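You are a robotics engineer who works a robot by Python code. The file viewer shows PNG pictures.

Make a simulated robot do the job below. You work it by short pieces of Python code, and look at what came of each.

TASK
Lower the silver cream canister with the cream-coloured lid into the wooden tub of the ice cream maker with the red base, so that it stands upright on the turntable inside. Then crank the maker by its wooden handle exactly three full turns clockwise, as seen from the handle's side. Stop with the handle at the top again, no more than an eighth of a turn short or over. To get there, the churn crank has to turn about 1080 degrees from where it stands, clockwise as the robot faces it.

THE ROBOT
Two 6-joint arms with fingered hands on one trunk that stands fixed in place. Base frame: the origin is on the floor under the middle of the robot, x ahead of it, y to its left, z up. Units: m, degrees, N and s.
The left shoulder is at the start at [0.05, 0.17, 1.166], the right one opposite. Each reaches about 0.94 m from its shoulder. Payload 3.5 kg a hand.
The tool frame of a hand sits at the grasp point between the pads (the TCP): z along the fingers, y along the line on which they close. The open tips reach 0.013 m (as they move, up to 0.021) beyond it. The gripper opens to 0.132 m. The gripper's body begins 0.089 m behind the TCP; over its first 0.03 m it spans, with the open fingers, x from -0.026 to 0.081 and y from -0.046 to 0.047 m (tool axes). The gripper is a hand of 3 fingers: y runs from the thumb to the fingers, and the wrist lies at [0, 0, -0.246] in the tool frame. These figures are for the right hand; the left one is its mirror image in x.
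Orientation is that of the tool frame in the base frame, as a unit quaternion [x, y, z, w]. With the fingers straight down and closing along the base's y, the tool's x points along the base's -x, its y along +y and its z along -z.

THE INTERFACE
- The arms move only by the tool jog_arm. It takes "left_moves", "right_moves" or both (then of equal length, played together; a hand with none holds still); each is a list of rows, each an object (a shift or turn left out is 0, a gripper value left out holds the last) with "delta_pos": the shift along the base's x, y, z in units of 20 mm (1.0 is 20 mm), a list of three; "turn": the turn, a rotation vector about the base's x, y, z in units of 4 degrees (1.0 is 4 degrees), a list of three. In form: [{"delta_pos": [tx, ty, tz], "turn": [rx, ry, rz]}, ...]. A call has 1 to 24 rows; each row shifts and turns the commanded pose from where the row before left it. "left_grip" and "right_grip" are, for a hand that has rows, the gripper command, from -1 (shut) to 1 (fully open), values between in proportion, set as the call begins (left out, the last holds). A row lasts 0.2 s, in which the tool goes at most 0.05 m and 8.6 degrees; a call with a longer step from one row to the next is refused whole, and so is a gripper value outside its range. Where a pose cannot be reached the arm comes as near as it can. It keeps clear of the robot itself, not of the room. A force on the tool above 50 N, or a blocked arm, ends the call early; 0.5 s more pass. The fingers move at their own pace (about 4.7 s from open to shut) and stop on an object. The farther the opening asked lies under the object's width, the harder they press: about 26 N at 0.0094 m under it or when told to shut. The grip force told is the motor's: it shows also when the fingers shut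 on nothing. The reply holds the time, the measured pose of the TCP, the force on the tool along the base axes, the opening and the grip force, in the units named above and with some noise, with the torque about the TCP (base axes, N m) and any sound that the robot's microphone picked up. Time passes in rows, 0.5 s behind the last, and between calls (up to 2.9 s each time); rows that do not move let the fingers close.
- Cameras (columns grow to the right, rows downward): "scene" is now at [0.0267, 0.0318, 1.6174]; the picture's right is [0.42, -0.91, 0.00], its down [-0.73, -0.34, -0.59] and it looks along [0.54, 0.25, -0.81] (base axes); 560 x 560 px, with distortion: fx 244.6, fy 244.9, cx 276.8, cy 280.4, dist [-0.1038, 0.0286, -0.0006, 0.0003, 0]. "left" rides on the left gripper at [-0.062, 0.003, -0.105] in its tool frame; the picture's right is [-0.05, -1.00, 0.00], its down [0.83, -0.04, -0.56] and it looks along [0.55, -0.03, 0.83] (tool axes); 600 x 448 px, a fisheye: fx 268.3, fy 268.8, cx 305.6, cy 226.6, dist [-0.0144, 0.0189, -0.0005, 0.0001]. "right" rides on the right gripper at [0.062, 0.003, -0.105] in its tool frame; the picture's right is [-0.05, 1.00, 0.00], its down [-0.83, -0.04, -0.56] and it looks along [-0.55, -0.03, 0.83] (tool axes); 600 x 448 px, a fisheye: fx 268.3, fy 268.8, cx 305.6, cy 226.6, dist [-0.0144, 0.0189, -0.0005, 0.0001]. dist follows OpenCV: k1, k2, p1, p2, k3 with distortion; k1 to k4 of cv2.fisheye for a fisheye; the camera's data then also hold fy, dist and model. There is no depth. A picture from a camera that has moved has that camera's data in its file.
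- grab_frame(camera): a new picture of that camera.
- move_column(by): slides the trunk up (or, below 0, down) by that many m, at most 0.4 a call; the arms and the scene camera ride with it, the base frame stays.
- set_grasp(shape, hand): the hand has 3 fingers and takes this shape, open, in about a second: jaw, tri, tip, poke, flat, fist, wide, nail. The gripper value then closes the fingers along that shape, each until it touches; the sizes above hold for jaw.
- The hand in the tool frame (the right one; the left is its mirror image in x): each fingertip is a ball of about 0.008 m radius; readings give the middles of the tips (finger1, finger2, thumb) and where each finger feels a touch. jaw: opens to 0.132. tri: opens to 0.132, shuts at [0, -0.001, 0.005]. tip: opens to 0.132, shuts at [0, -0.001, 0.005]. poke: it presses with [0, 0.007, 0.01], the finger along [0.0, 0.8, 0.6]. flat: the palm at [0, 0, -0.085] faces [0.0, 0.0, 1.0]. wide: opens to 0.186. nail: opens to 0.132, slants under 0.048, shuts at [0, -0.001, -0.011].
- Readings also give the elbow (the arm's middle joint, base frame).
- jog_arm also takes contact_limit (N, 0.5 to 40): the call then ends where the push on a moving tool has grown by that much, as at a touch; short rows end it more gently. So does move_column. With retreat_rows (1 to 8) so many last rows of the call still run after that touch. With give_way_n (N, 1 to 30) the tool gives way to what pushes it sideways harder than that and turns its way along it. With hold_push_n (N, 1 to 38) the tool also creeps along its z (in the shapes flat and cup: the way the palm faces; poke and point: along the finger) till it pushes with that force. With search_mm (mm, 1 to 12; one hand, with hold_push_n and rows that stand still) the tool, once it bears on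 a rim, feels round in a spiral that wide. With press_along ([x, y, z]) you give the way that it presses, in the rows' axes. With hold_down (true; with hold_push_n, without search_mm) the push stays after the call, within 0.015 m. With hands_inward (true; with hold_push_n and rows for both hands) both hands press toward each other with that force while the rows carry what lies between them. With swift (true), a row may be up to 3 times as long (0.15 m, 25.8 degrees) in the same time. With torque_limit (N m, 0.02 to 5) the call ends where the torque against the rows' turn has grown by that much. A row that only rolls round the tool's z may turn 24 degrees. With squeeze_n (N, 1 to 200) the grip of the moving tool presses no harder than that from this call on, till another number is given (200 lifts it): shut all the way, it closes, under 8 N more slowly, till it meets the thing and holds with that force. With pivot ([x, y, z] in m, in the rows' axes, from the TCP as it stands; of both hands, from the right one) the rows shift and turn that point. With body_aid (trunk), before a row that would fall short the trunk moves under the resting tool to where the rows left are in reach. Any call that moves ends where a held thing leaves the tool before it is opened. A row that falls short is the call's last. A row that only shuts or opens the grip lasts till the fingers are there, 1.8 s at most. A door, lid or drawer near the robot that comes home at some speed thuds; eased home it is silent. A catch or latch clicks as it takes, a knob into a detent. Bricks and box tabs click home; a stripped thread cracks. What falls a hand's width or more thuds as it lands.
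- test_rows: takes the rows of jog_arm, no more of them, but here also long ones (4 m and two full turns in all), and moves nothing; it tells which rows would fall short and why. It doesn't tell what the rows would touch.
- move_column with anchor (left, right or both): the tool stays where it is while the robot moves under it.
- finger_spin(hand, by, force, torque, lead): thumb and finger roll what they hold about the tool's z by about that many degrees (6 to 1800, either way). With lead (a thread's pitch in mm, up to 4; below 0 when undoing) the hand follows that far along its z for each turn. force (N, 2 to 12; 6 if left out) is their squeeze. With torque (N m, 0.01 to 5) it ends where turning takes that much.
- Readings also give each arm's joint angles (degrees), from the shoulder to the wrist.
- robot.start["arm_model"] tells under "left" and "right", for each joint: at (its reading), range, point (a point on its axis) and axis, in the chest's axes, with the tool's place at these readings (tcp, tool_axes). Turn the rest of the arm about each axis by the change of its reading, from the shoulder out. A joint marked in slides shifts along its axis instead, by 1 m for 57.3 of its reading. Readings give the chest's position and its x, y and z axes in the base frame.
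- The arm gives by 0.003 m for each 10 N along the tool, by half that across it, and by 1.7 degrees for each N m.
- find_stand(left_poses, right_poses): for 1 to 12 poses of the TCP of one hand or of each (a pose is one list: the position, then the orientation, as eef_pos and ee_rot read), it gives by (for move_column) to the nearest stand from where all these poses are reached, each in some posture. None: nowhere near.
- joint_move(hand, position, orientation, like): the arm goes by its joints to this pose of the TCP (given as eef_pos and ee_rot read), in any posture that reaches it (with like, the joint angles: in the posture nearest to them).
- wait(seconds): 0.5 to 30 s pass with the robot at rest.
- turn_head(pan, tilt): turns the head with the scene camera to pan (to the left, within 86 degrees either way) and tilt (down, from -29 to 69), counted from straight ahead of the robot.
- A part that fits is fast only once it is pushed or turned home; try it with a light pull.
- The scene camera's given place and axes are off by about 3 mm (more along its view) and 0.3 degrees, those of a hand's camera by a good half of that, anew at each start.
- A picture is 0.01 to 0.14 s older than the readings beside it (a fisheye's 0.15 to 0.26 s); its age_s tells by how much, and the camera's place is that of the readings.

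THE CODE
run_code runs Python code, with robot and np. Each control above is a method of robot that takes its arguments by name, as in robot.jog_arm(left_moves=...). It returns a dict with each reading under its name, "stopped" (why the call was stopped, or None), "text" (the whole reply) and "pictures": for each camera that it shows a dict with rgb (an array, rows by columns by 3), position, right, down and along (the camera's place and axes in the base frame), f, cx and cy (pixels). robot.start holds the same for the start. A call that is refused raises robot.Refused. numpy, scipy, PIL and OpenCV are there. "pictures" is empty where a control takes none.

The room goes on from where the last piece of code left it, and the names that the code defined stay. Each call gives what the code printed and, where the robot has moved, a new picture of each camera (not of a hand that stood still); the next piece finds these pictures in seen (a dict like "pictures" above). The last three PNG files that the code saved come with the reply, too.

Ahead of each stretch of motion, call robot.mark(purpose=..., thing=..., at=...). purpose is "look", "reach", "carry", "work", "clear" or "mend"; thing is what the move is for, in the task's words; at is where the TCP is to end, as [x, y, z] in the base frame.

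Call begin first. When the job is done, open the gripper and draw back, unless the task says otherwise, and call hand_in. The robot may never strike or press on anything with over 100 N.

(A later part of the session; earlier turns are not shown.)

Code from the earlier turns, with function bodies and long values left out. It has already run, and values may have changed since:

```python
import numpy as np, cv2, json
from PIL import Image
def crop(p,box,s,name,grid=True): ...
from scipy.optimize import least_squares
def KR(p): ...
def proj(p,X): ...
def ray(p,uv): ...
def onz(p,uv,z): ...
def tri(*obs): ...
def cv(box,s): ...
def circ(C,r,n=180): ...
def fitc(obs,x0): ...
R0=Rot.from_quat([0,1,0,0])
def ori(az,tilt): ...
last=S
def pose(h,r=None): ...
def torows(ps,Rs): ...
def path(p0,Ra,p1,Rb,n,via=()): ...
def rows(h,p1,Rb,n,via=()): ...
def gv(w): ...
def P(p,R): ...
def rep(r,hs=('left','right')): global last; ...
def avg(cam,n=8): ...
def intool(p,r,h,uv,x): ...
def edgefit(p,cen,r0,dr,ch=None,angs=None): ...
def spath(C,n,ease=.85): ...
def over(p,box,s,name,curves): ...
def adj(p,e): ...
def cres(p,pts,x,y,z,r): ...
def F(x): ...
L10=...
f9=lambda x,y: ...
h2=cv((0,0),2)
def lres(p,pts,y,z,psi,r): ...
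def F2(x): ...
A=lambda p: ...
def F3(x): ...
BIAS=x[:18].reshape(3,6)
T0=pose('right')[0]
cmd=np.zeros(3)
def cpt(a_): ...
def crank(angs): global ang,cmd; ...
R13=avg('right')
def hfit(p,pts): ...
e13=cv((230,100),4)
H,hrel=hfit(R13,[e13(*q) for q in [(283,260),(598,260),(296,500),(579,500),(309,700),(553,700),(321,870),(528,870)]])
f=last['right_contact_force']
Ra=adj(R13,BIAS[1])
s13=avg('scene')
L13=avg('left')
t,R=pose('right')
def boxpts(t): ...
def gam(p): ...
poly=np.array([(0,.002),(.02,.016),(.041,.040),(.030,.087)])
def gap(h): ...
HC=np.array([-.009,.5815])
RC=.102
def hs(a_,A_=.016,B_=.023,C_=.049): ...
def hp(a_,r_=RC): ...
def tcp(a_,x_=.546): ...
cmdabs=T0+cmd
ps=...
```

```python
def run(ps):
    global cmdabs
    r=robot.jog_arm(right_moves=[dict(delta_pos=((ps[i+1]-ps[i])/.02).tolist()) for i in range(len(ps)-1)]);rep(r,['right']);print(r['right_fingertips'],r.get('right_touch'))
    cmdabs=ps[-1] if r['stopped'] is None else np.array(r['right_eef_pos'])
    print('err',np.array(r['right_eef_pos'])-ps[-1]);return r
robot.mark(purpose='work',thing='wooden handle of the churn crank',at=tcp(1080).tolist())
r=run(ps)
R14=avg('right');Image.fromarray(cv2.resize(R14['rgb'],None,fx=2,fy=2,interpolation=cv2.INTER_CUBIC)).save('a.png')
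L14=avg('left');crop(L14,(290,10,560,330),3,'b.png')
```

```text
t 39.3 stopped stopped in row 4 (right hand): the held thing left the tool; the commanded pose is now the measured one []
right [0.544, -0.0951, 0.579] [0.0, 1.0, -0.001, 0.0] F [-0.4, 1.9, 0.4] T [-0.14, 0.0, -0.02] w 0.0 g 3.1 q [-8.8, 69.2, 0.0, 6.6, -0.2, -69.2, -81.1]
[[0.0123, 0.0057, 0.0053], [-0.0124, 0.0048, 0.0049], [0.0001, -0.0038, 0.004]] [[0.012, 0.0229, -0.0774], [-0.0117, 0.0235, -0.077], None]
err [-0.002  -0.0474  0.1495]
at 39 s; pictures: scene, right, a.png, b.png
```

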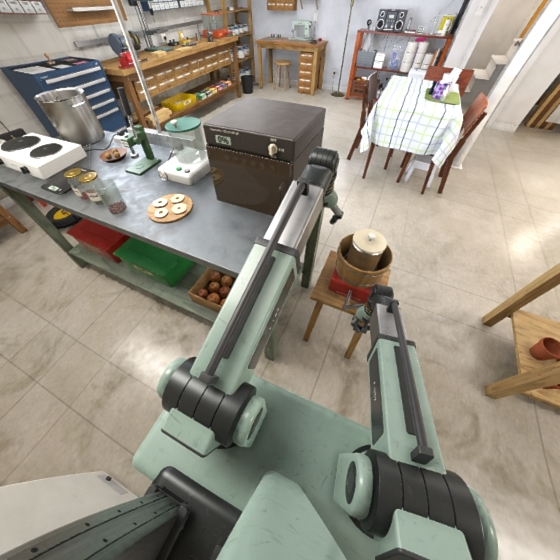

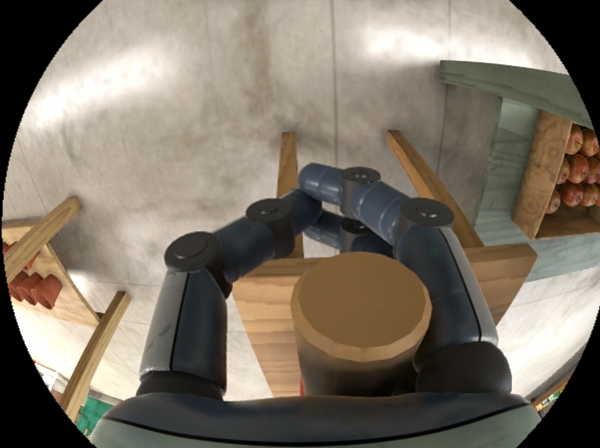

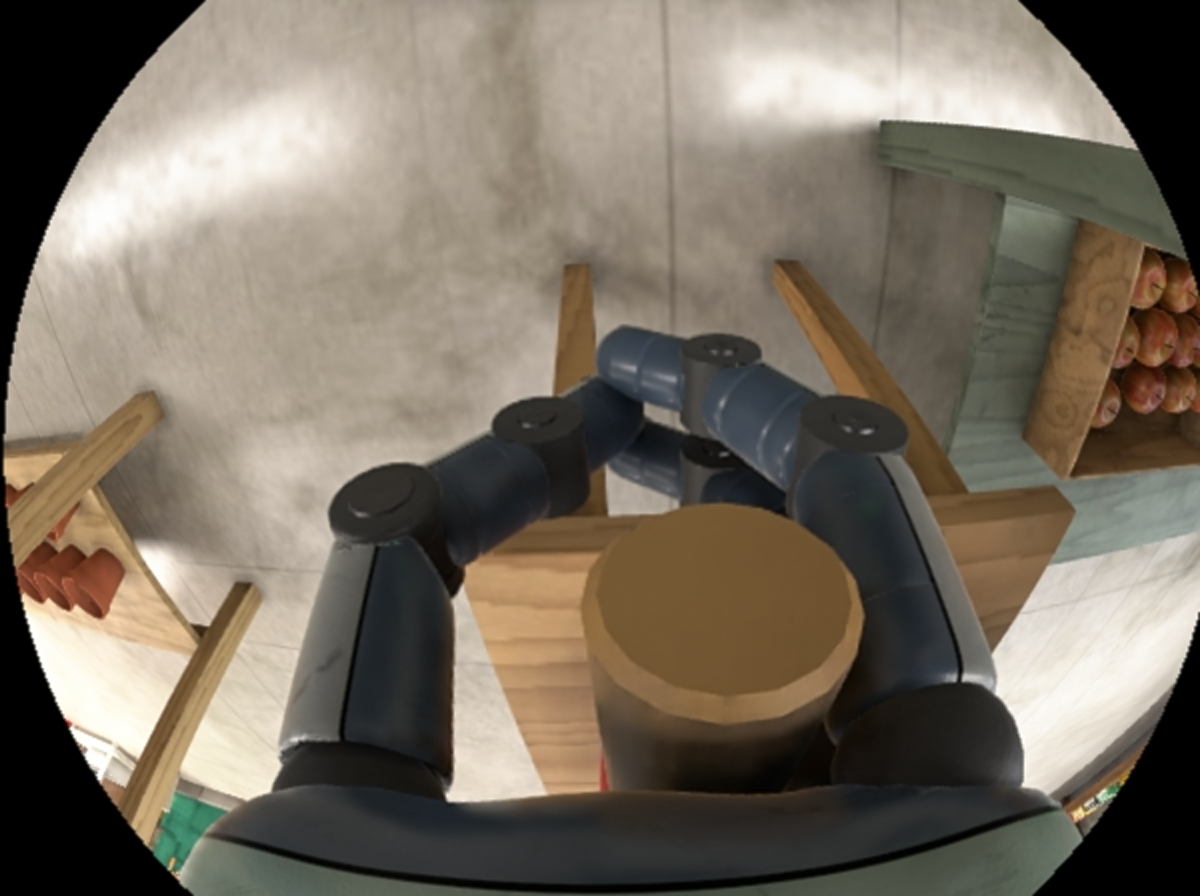

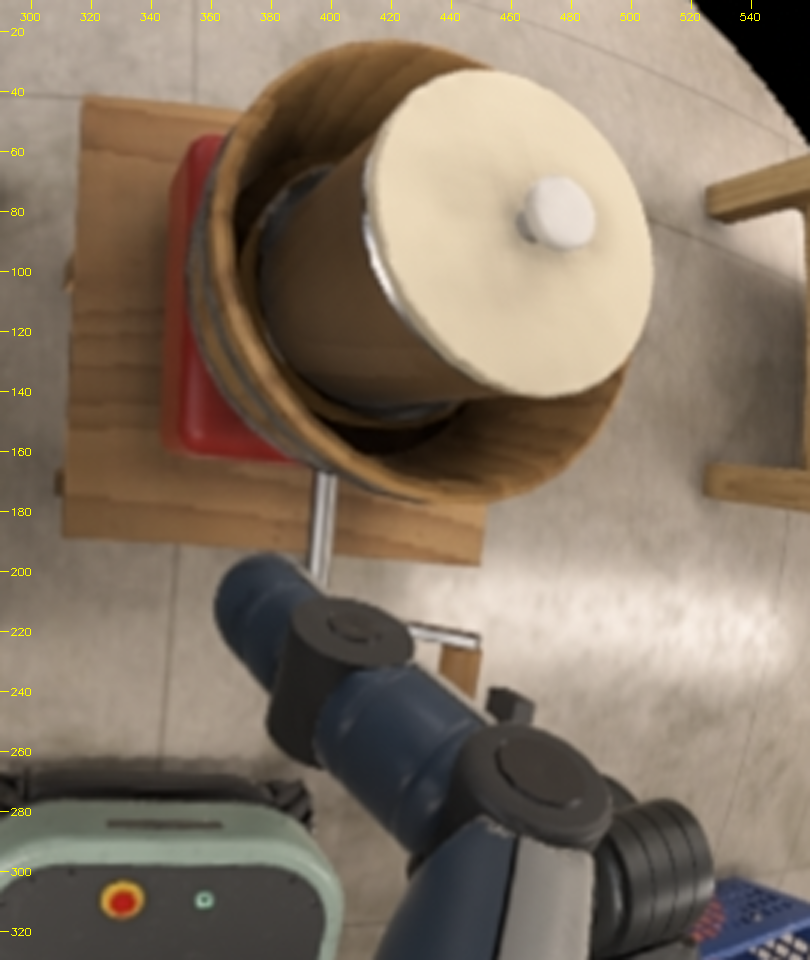

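```python
hs.__defaults__=(.017,.026,.046)
ps=[cmdabs]+[tcp(a_) for a_ in (55,65,77,89,101,113,125,137,149,161,172,180)]
r=run(ps)
R15=avg('right');Image.fromarray(cv2.resize(R15['rgb'],None,fx=2,fy=2,interpolation=cv2.INTER_CUBIC)).save('a.png')
L15=avg('left');crop(L15,(290,10,560,330),3,'b.png')
```

```text
t 42.3 stopped None []
right [0.5486, 0.006, 0.4331] [0.0, 1.0, 0.002, 0.0] F [0.0, -3.6, -0.7] T [0.19, 0.0, -0.01] w 0.0 g 3.2 q [-19.4, 57.5, 0.0, 11.8, 0.2, -57.4, -70.7]
[[0.0123, 0.0057, 0.0053], [-0.0124, 0.0048, 0.0049], [0.0001, -0.0038, 0.004]] [None, None, [0.0009, -0.0257, -0.0518]]
err [ 0.0026 -0.002  -0.0004]
at 42 s; pictures: scene, right, a.png, b.png
```

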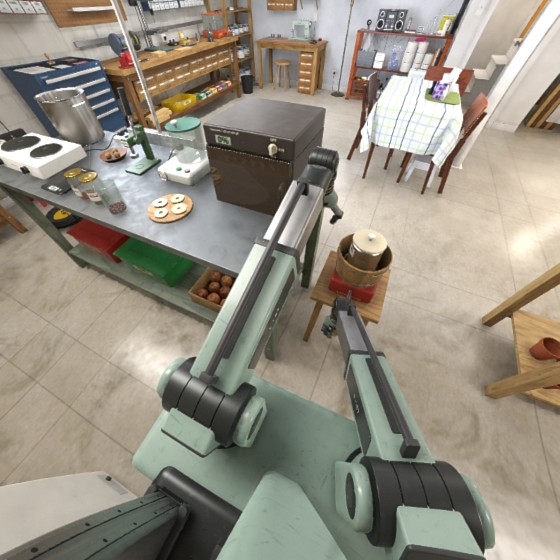

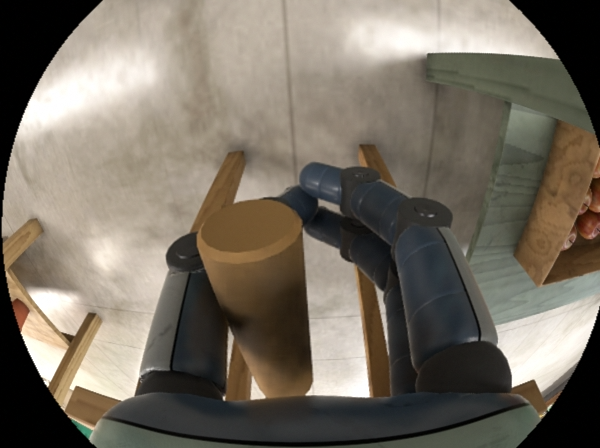

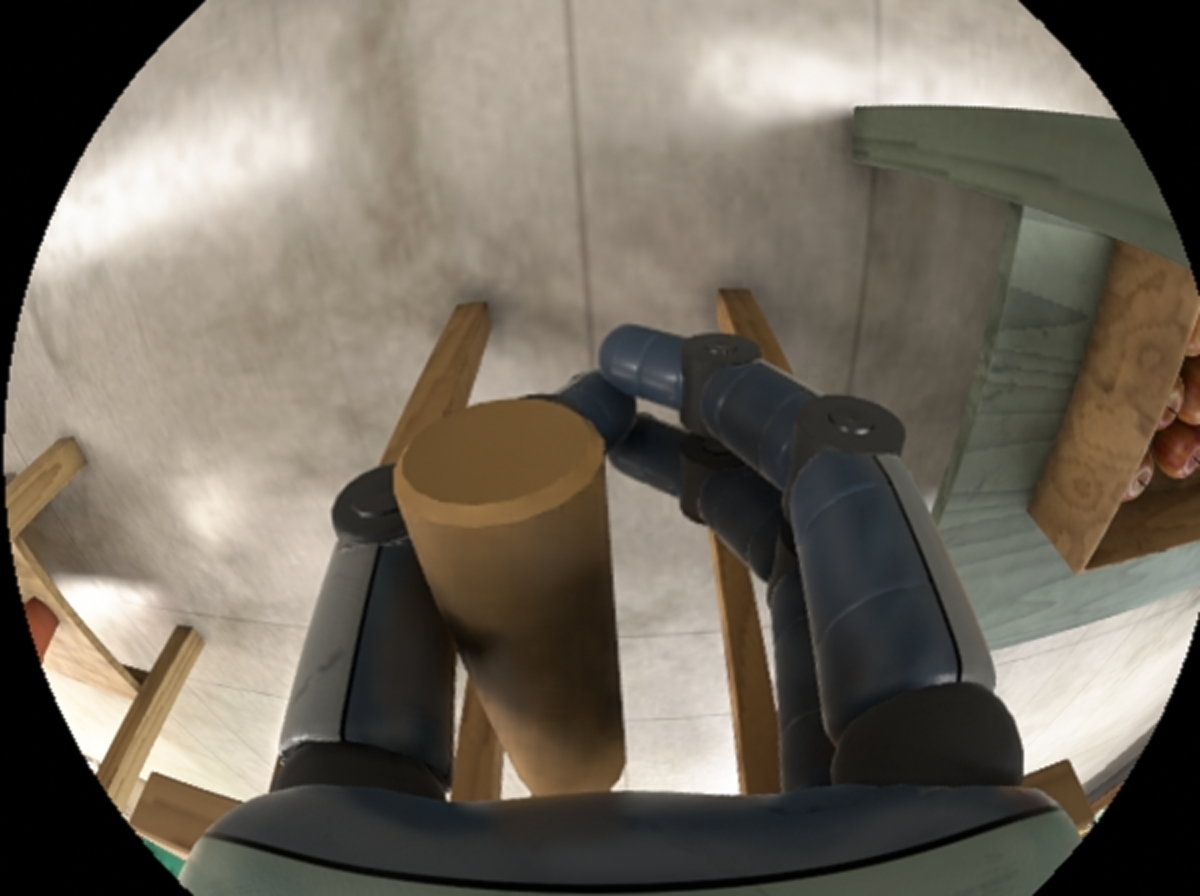

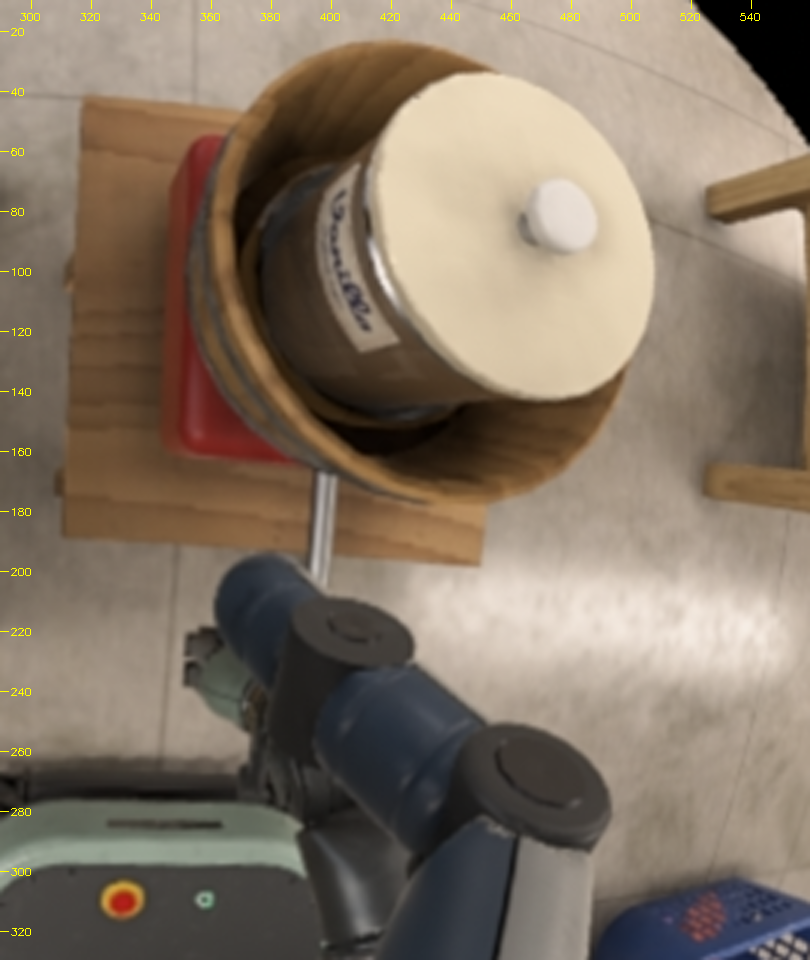

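```python
H,hrel=hfit(R15,[h2(*q) for q in [(402,520),(606,500),(445,630),(614,620),(505,750),(624,740)]]);print(H,hrel)
cmdabs=cmdabs+[.0015,0,0]
ps=[cmdabs]+[tcp(a_) for a_ in (187,198,211,224,237,250,263,276,289,302,315,328,341,352,360)]
r=run(ps)
R16=avg('right');Image.fromarray(cv2.resize(R16['rgb'],None,fx=2,fy=2,interpolation=cv2.INTER_CUBIC)).save('a.png')
L16=avg('left');crop(L16,(290,10,560,330),3,'b.png')
```

```text
[-0.0062  0.4856] [-0.0122  0.0525]
t 45.8 stopped None []
right [0.5453, -0.0228, 0.6403] [0.0, 1.0, -0.001, 0.0] F [0.0, 3.2, 2.0] T [-0.07, 0.0, 0.01] w 0.0 g 3.7 q [-16.5, 76.0, 0.0, 6.5, -0.1, -76.0, -73.5]
[[0.0121, 0.0024, 0.0038], [-0.0124, 0.0018, 0.0034], [0.0002, -0.0004, 0.0003]] [[0.0121, 0.0263, -0.0452], [-0.0122, 0.0262, -0.0446], None]
err [-0.0007  0.0032  0.0028]
at 46 s; pictures: scene, right, a.png, b.png
```

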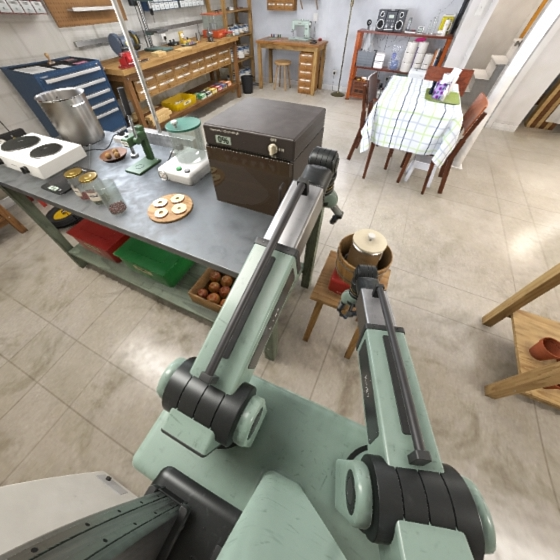

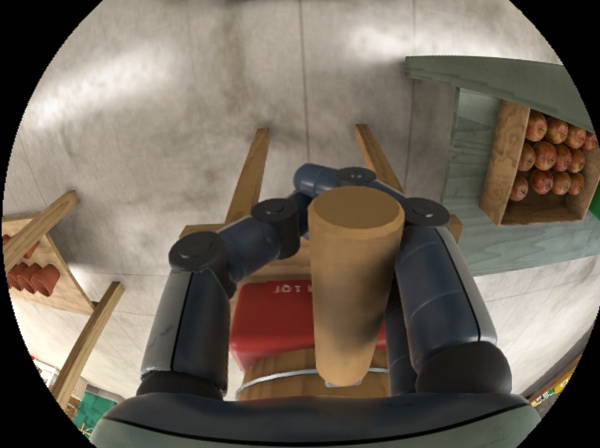

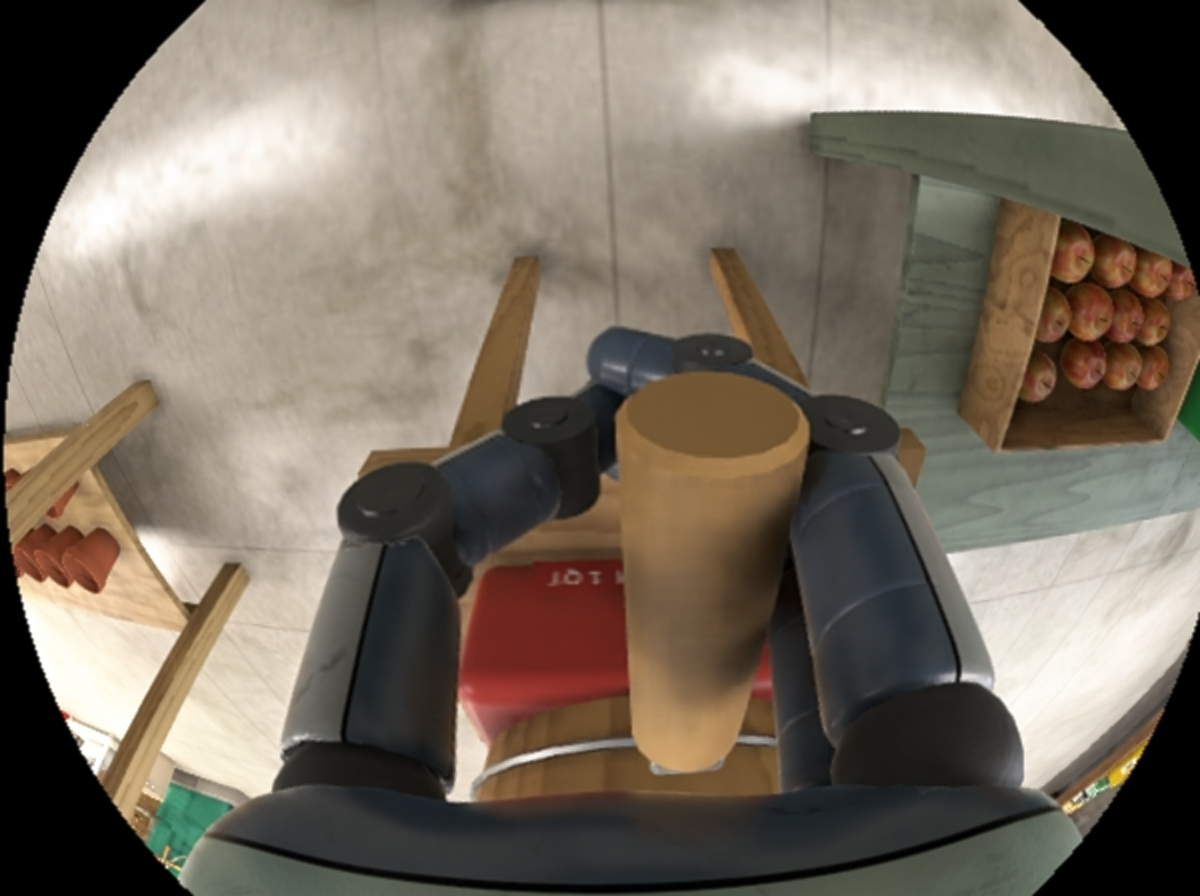

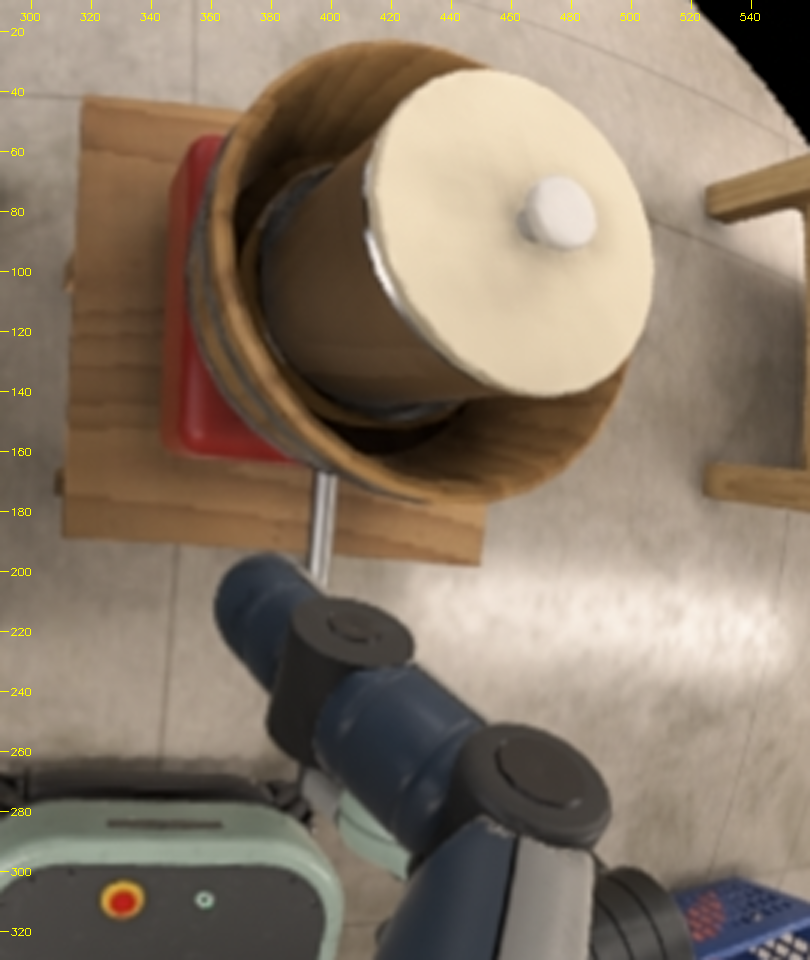

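```python
H,hrel=hfit(R16,[h2(*q) for q in [(617,460),(806,470),(624,600),(777,610),(630,720),(746,730)]]);print(H,hrel)
HC=np.array([-.009,.584]);hp.__defaults__=(.0995,);hs.__defaults__=(.015,.025,.046)
cmdabs=cmdabs+[0,.001,.001]
ps=[cmdabs]+[tcp(a_) for a_ in np.r_[368,np.linspace(382,712,22),720]]
r=run(ps);turns=1
if r['stopped'] is None:
    turns=2;R17=avg('right',2);Image.fromarray(R17['rgb']).save('c.png')
    if np.linalg.norm(r['right_contact_force'])<10 and r.get('right_touch'):
        ps=[cmdabs]+[tcp(a_) for a_ in np.r_[728,np.linspace(742,1074,22),1081]]
        r=run(ps)
        if r['stopped'] is None: turns=3
print('turns',turns)
R18=avg('right');Image.fromarray(cv2.resize(R18['rgb'],None,fx=2,fy=2,interpolation=cv2.INTER_CUBIC)).save('a.png')
L18=avg('left');crop(L18,(290,10,560,330),3,'b.png')
```

```text
[-0.0089  0.6863] [0.0139 0.046 ]
t 51.3 stopped None []
right [0.5451, -0.0235, 0.6379] [0.0, 1.0, -0.001, 0.001] F [-0.3, 4.8, 2.8] T [-0.12, 0.03, 0.02] w 0.0 g 5.9 q [-16.5, 75.8, 0.0, 6.5, -0.1, -75.8, -73.5]
[[0.0117, 0.0023, 0.0044], [-0.0116, 0.0035, 0.0041], [0.0005, 0.0008, 0.001]] [[0.0121, 0.0269, -0.0465], [-0.0122, 0.0271, -0.0463], None]
err [-0.0009  0.0005  0.0004]
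t 56.7 stopped None []
right [0.5445, -0.026, 0.637] [0.0, 1.0, -0.001, 0.001] F [-0.2, 3.6, 2.0] T [-0.09, -0.03, 0.01] w 0.0 g 5.6 q [-16.2, 75.7, 0.0, 6.4, -0.1, -75.6, -73.8]
[[0.012, 0.0017, 0.0041], [-0.011, 0.0023, 0.0038], [-0.0005, -0.0002, 0.0011]] [[0.0114, 0.0264, -0.0472], [-0.0116, 0.0255, -0.0478], None]
err [-0.0015 -0.0003  0.0002]
turns 3
at 57 s; pictures: scene, right, c.png, a.png, b.png
```

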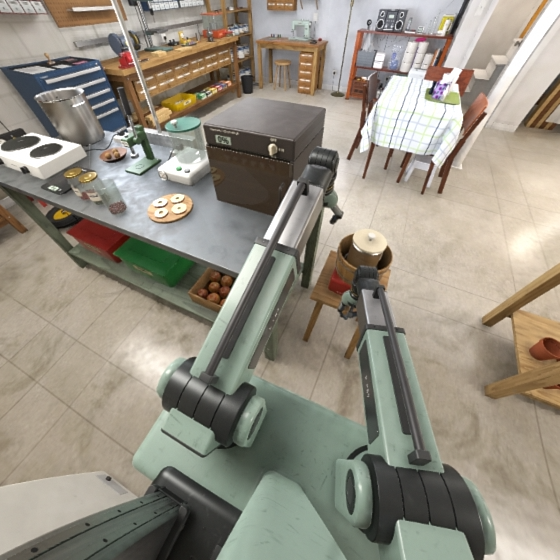

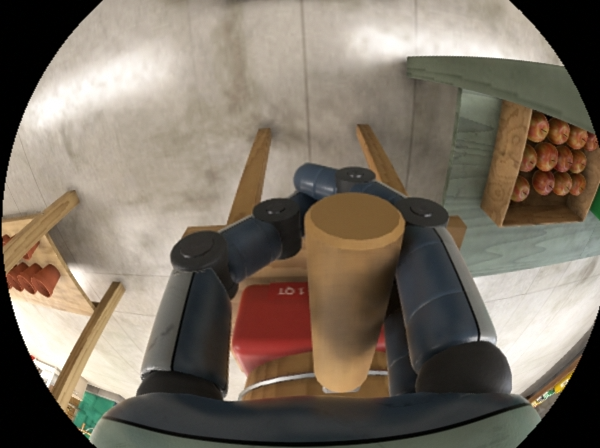

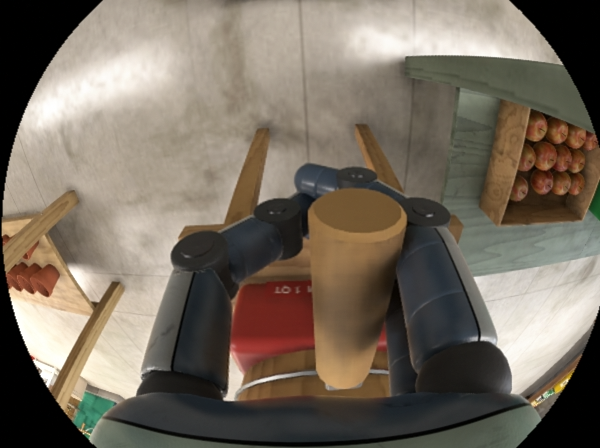

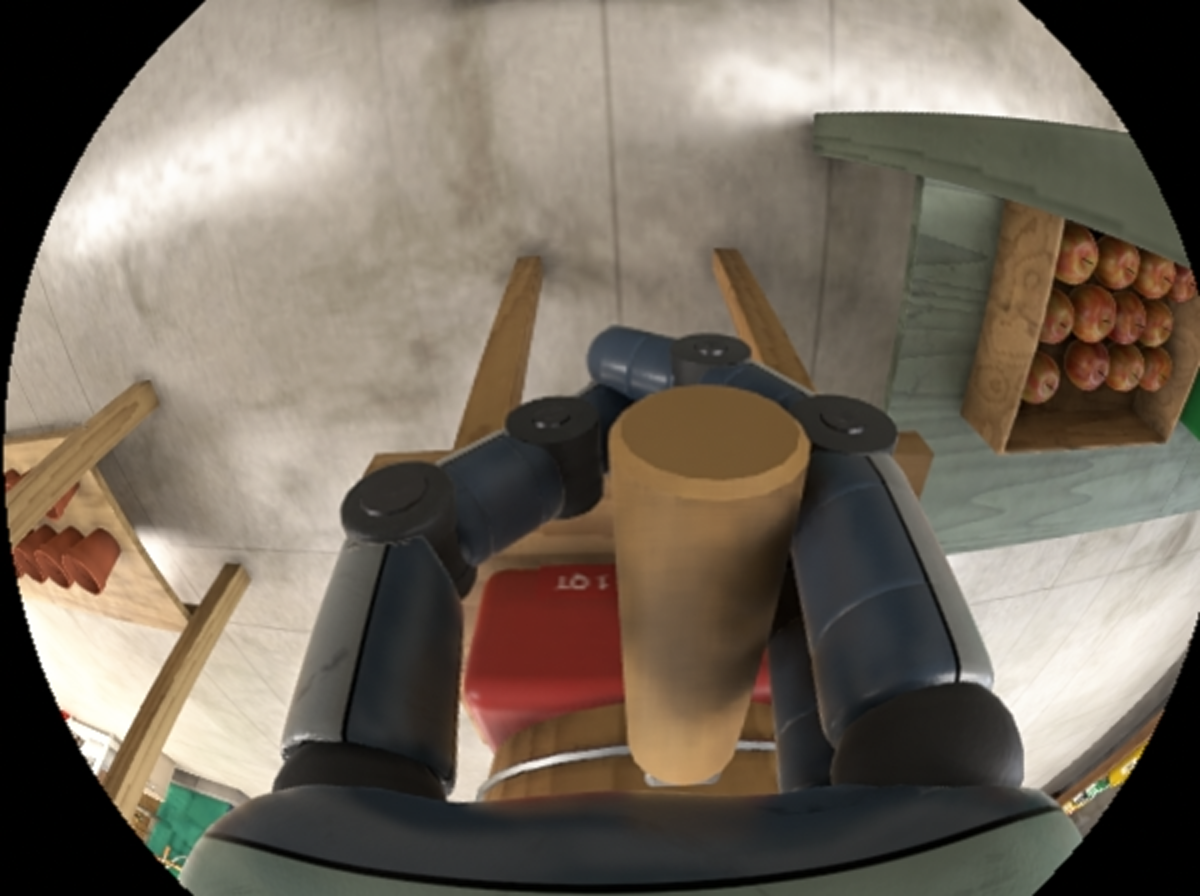

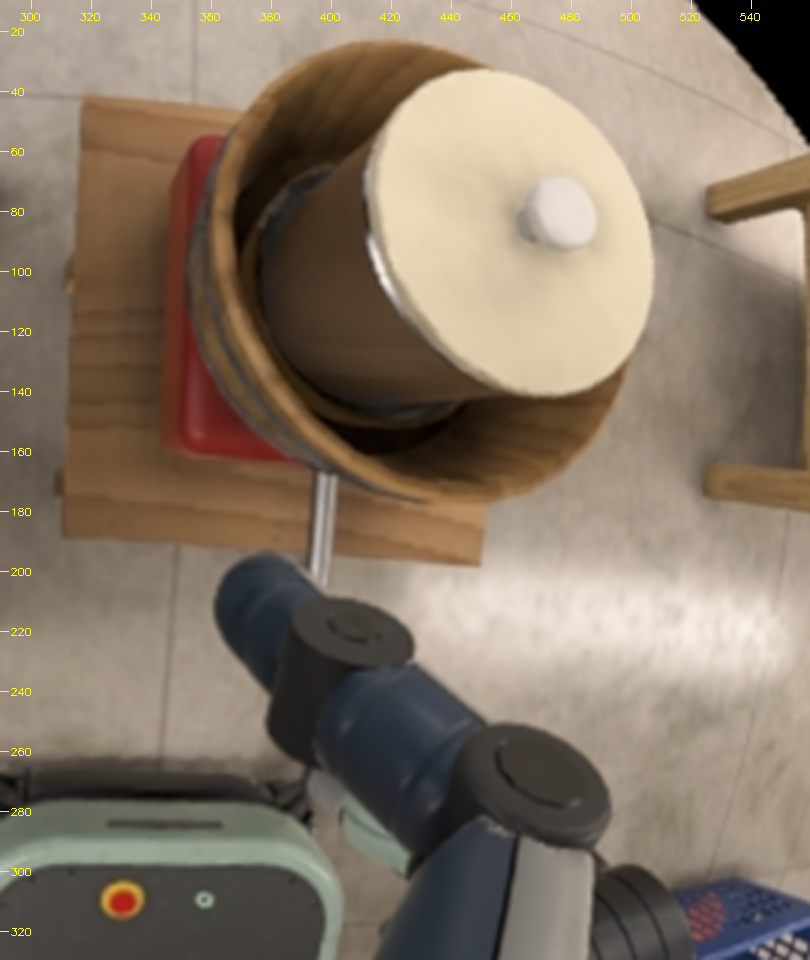

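```python
p0=cmdabs;p1=p0+[0,.0125,.012];pe=np.array([.55,-.11,.85])
ps=[p0]+[p0+[0,.0125*min(1,(i+1)/3),.012*((i+1)/9)**2] for i in range(9)]+list(spath([p1,p1+[0,0,.11],p1+[0,-.02,.17],pe],10,.8)[0][1:])
rw=torows(ps,[R0]*len(ps));tx=robot.test_rows(right_moves=rw)['text'];print(tx)
if tx.startswith('every'):
    robot.mark(purpose='clear',thing='wooden handle of the churn crank',at=pe.tolist())
    r=robot.jog_arm(right_moves=rw,right_grip=gv(.10));rep(r)
    R19=avg('right');s19=avg('scene');L19=avg('left')
    line=np.array([[x_,-.009,.683] for x_ in np.linspace(.52,.605,15)])
    over(adj(R19,BIAS[1]),(280,60,480,400),3,'a.png',[(line,(0,0,255))]);crop(s19,(300,215,410,335),8,'b.png');crop(L19,(290,10,560,330),3,'c.png')
```

```text
every row is in reach
right fingertips at the last pose, as now bent (base frame): [[0.537, -0.108, 0.844], [0.561, -0.108, 0.844], [0.549, -0.112, 0.847]]
t 61.9 stopped None []
left [0.6712, 0.1673, 0.9456] [0.003, 0.985, -0.001, 0.175] F [0.1, -0.1, 0.5] T [0.01, 0.01, -0.03] w 0.0556 g 0.0 q [-0.1, 106.9, 0.0, 8.0, 0.0, -86.7, 89.9]
right [0.5508, -0.111, 0.8467] [0.0, 1.0, 0.0, 0.0] F [0.6, -0.3, -0.9] T [0.01, 0.01, -0.02] w 0.1 g 0.0 q [-6.8, 98.9, 0.0, 5.1, 0.0, -98.9, -83.2]
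at 62 s; pictures: scene, right, a.png, b.png, c.png
```

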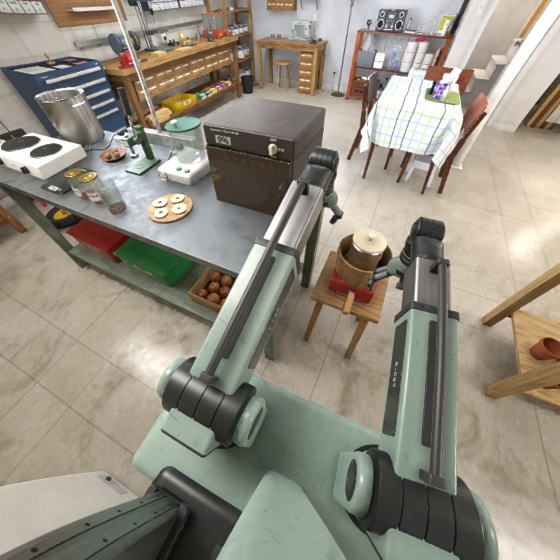

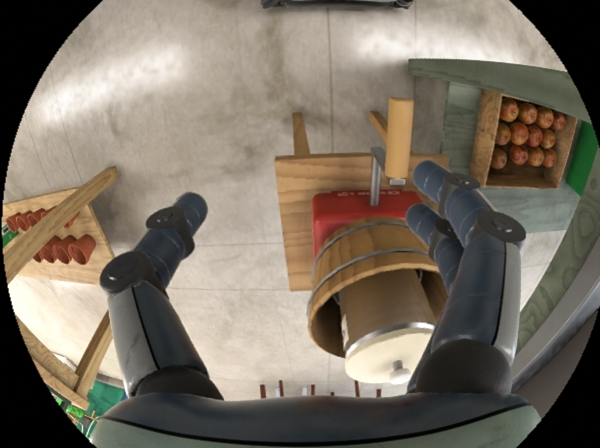

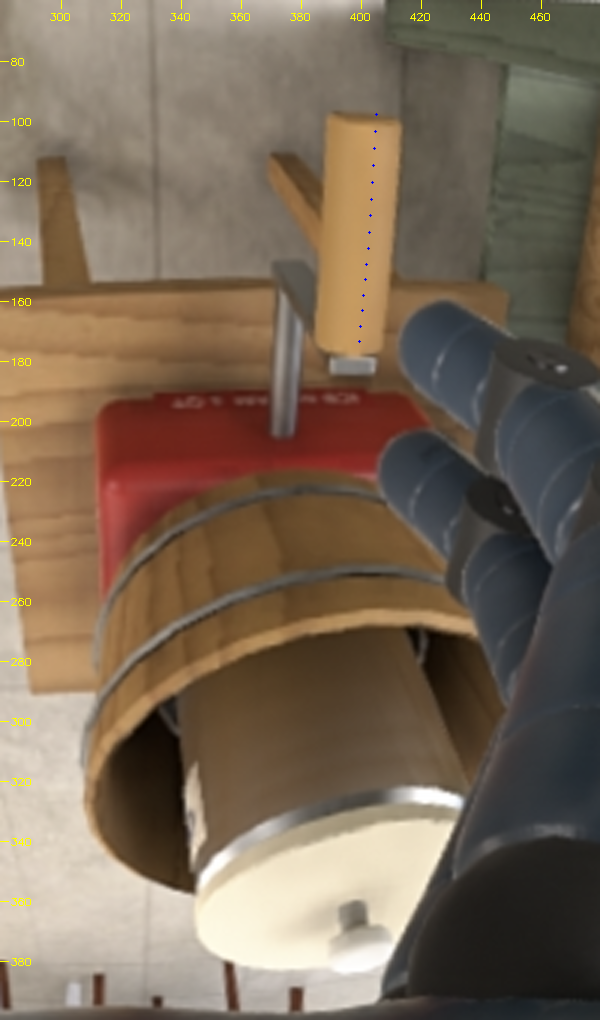

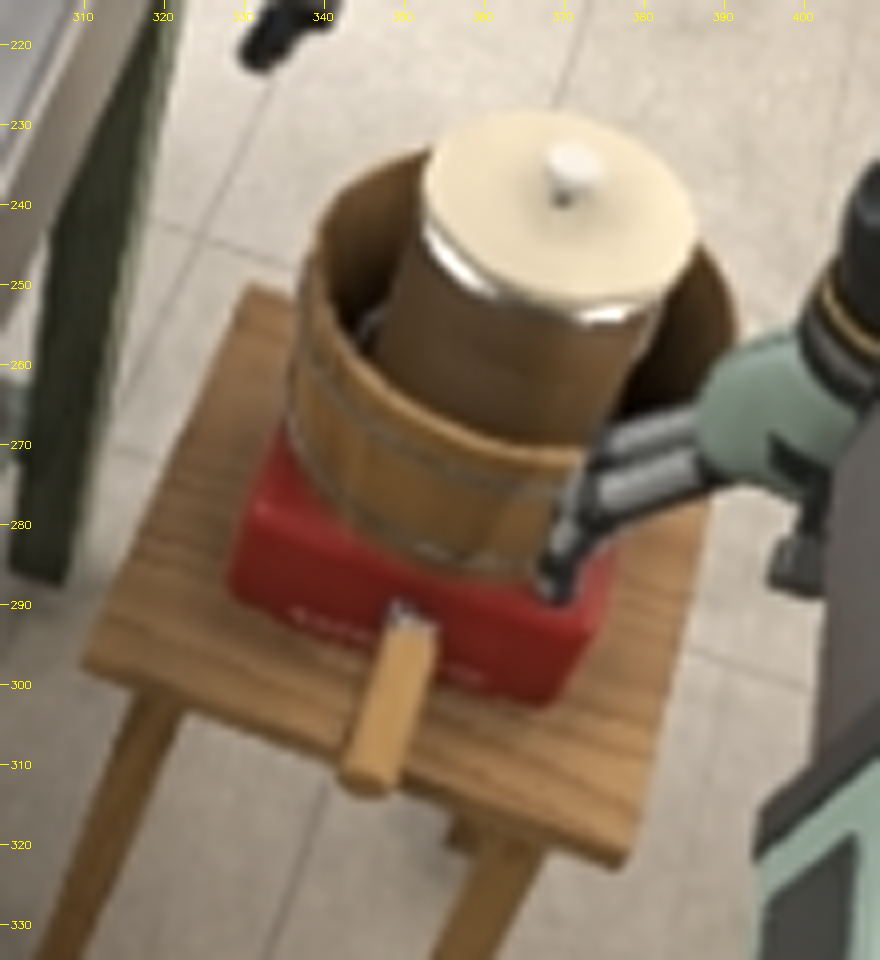

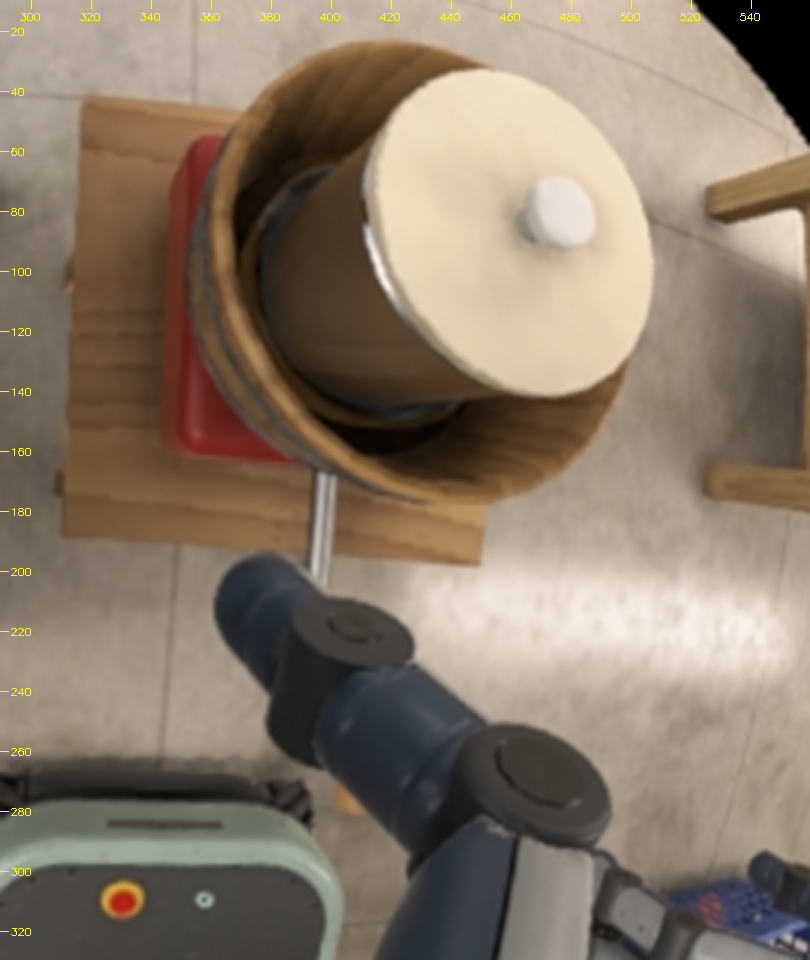

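Request:
hand_in()

```text
Handed in.
```

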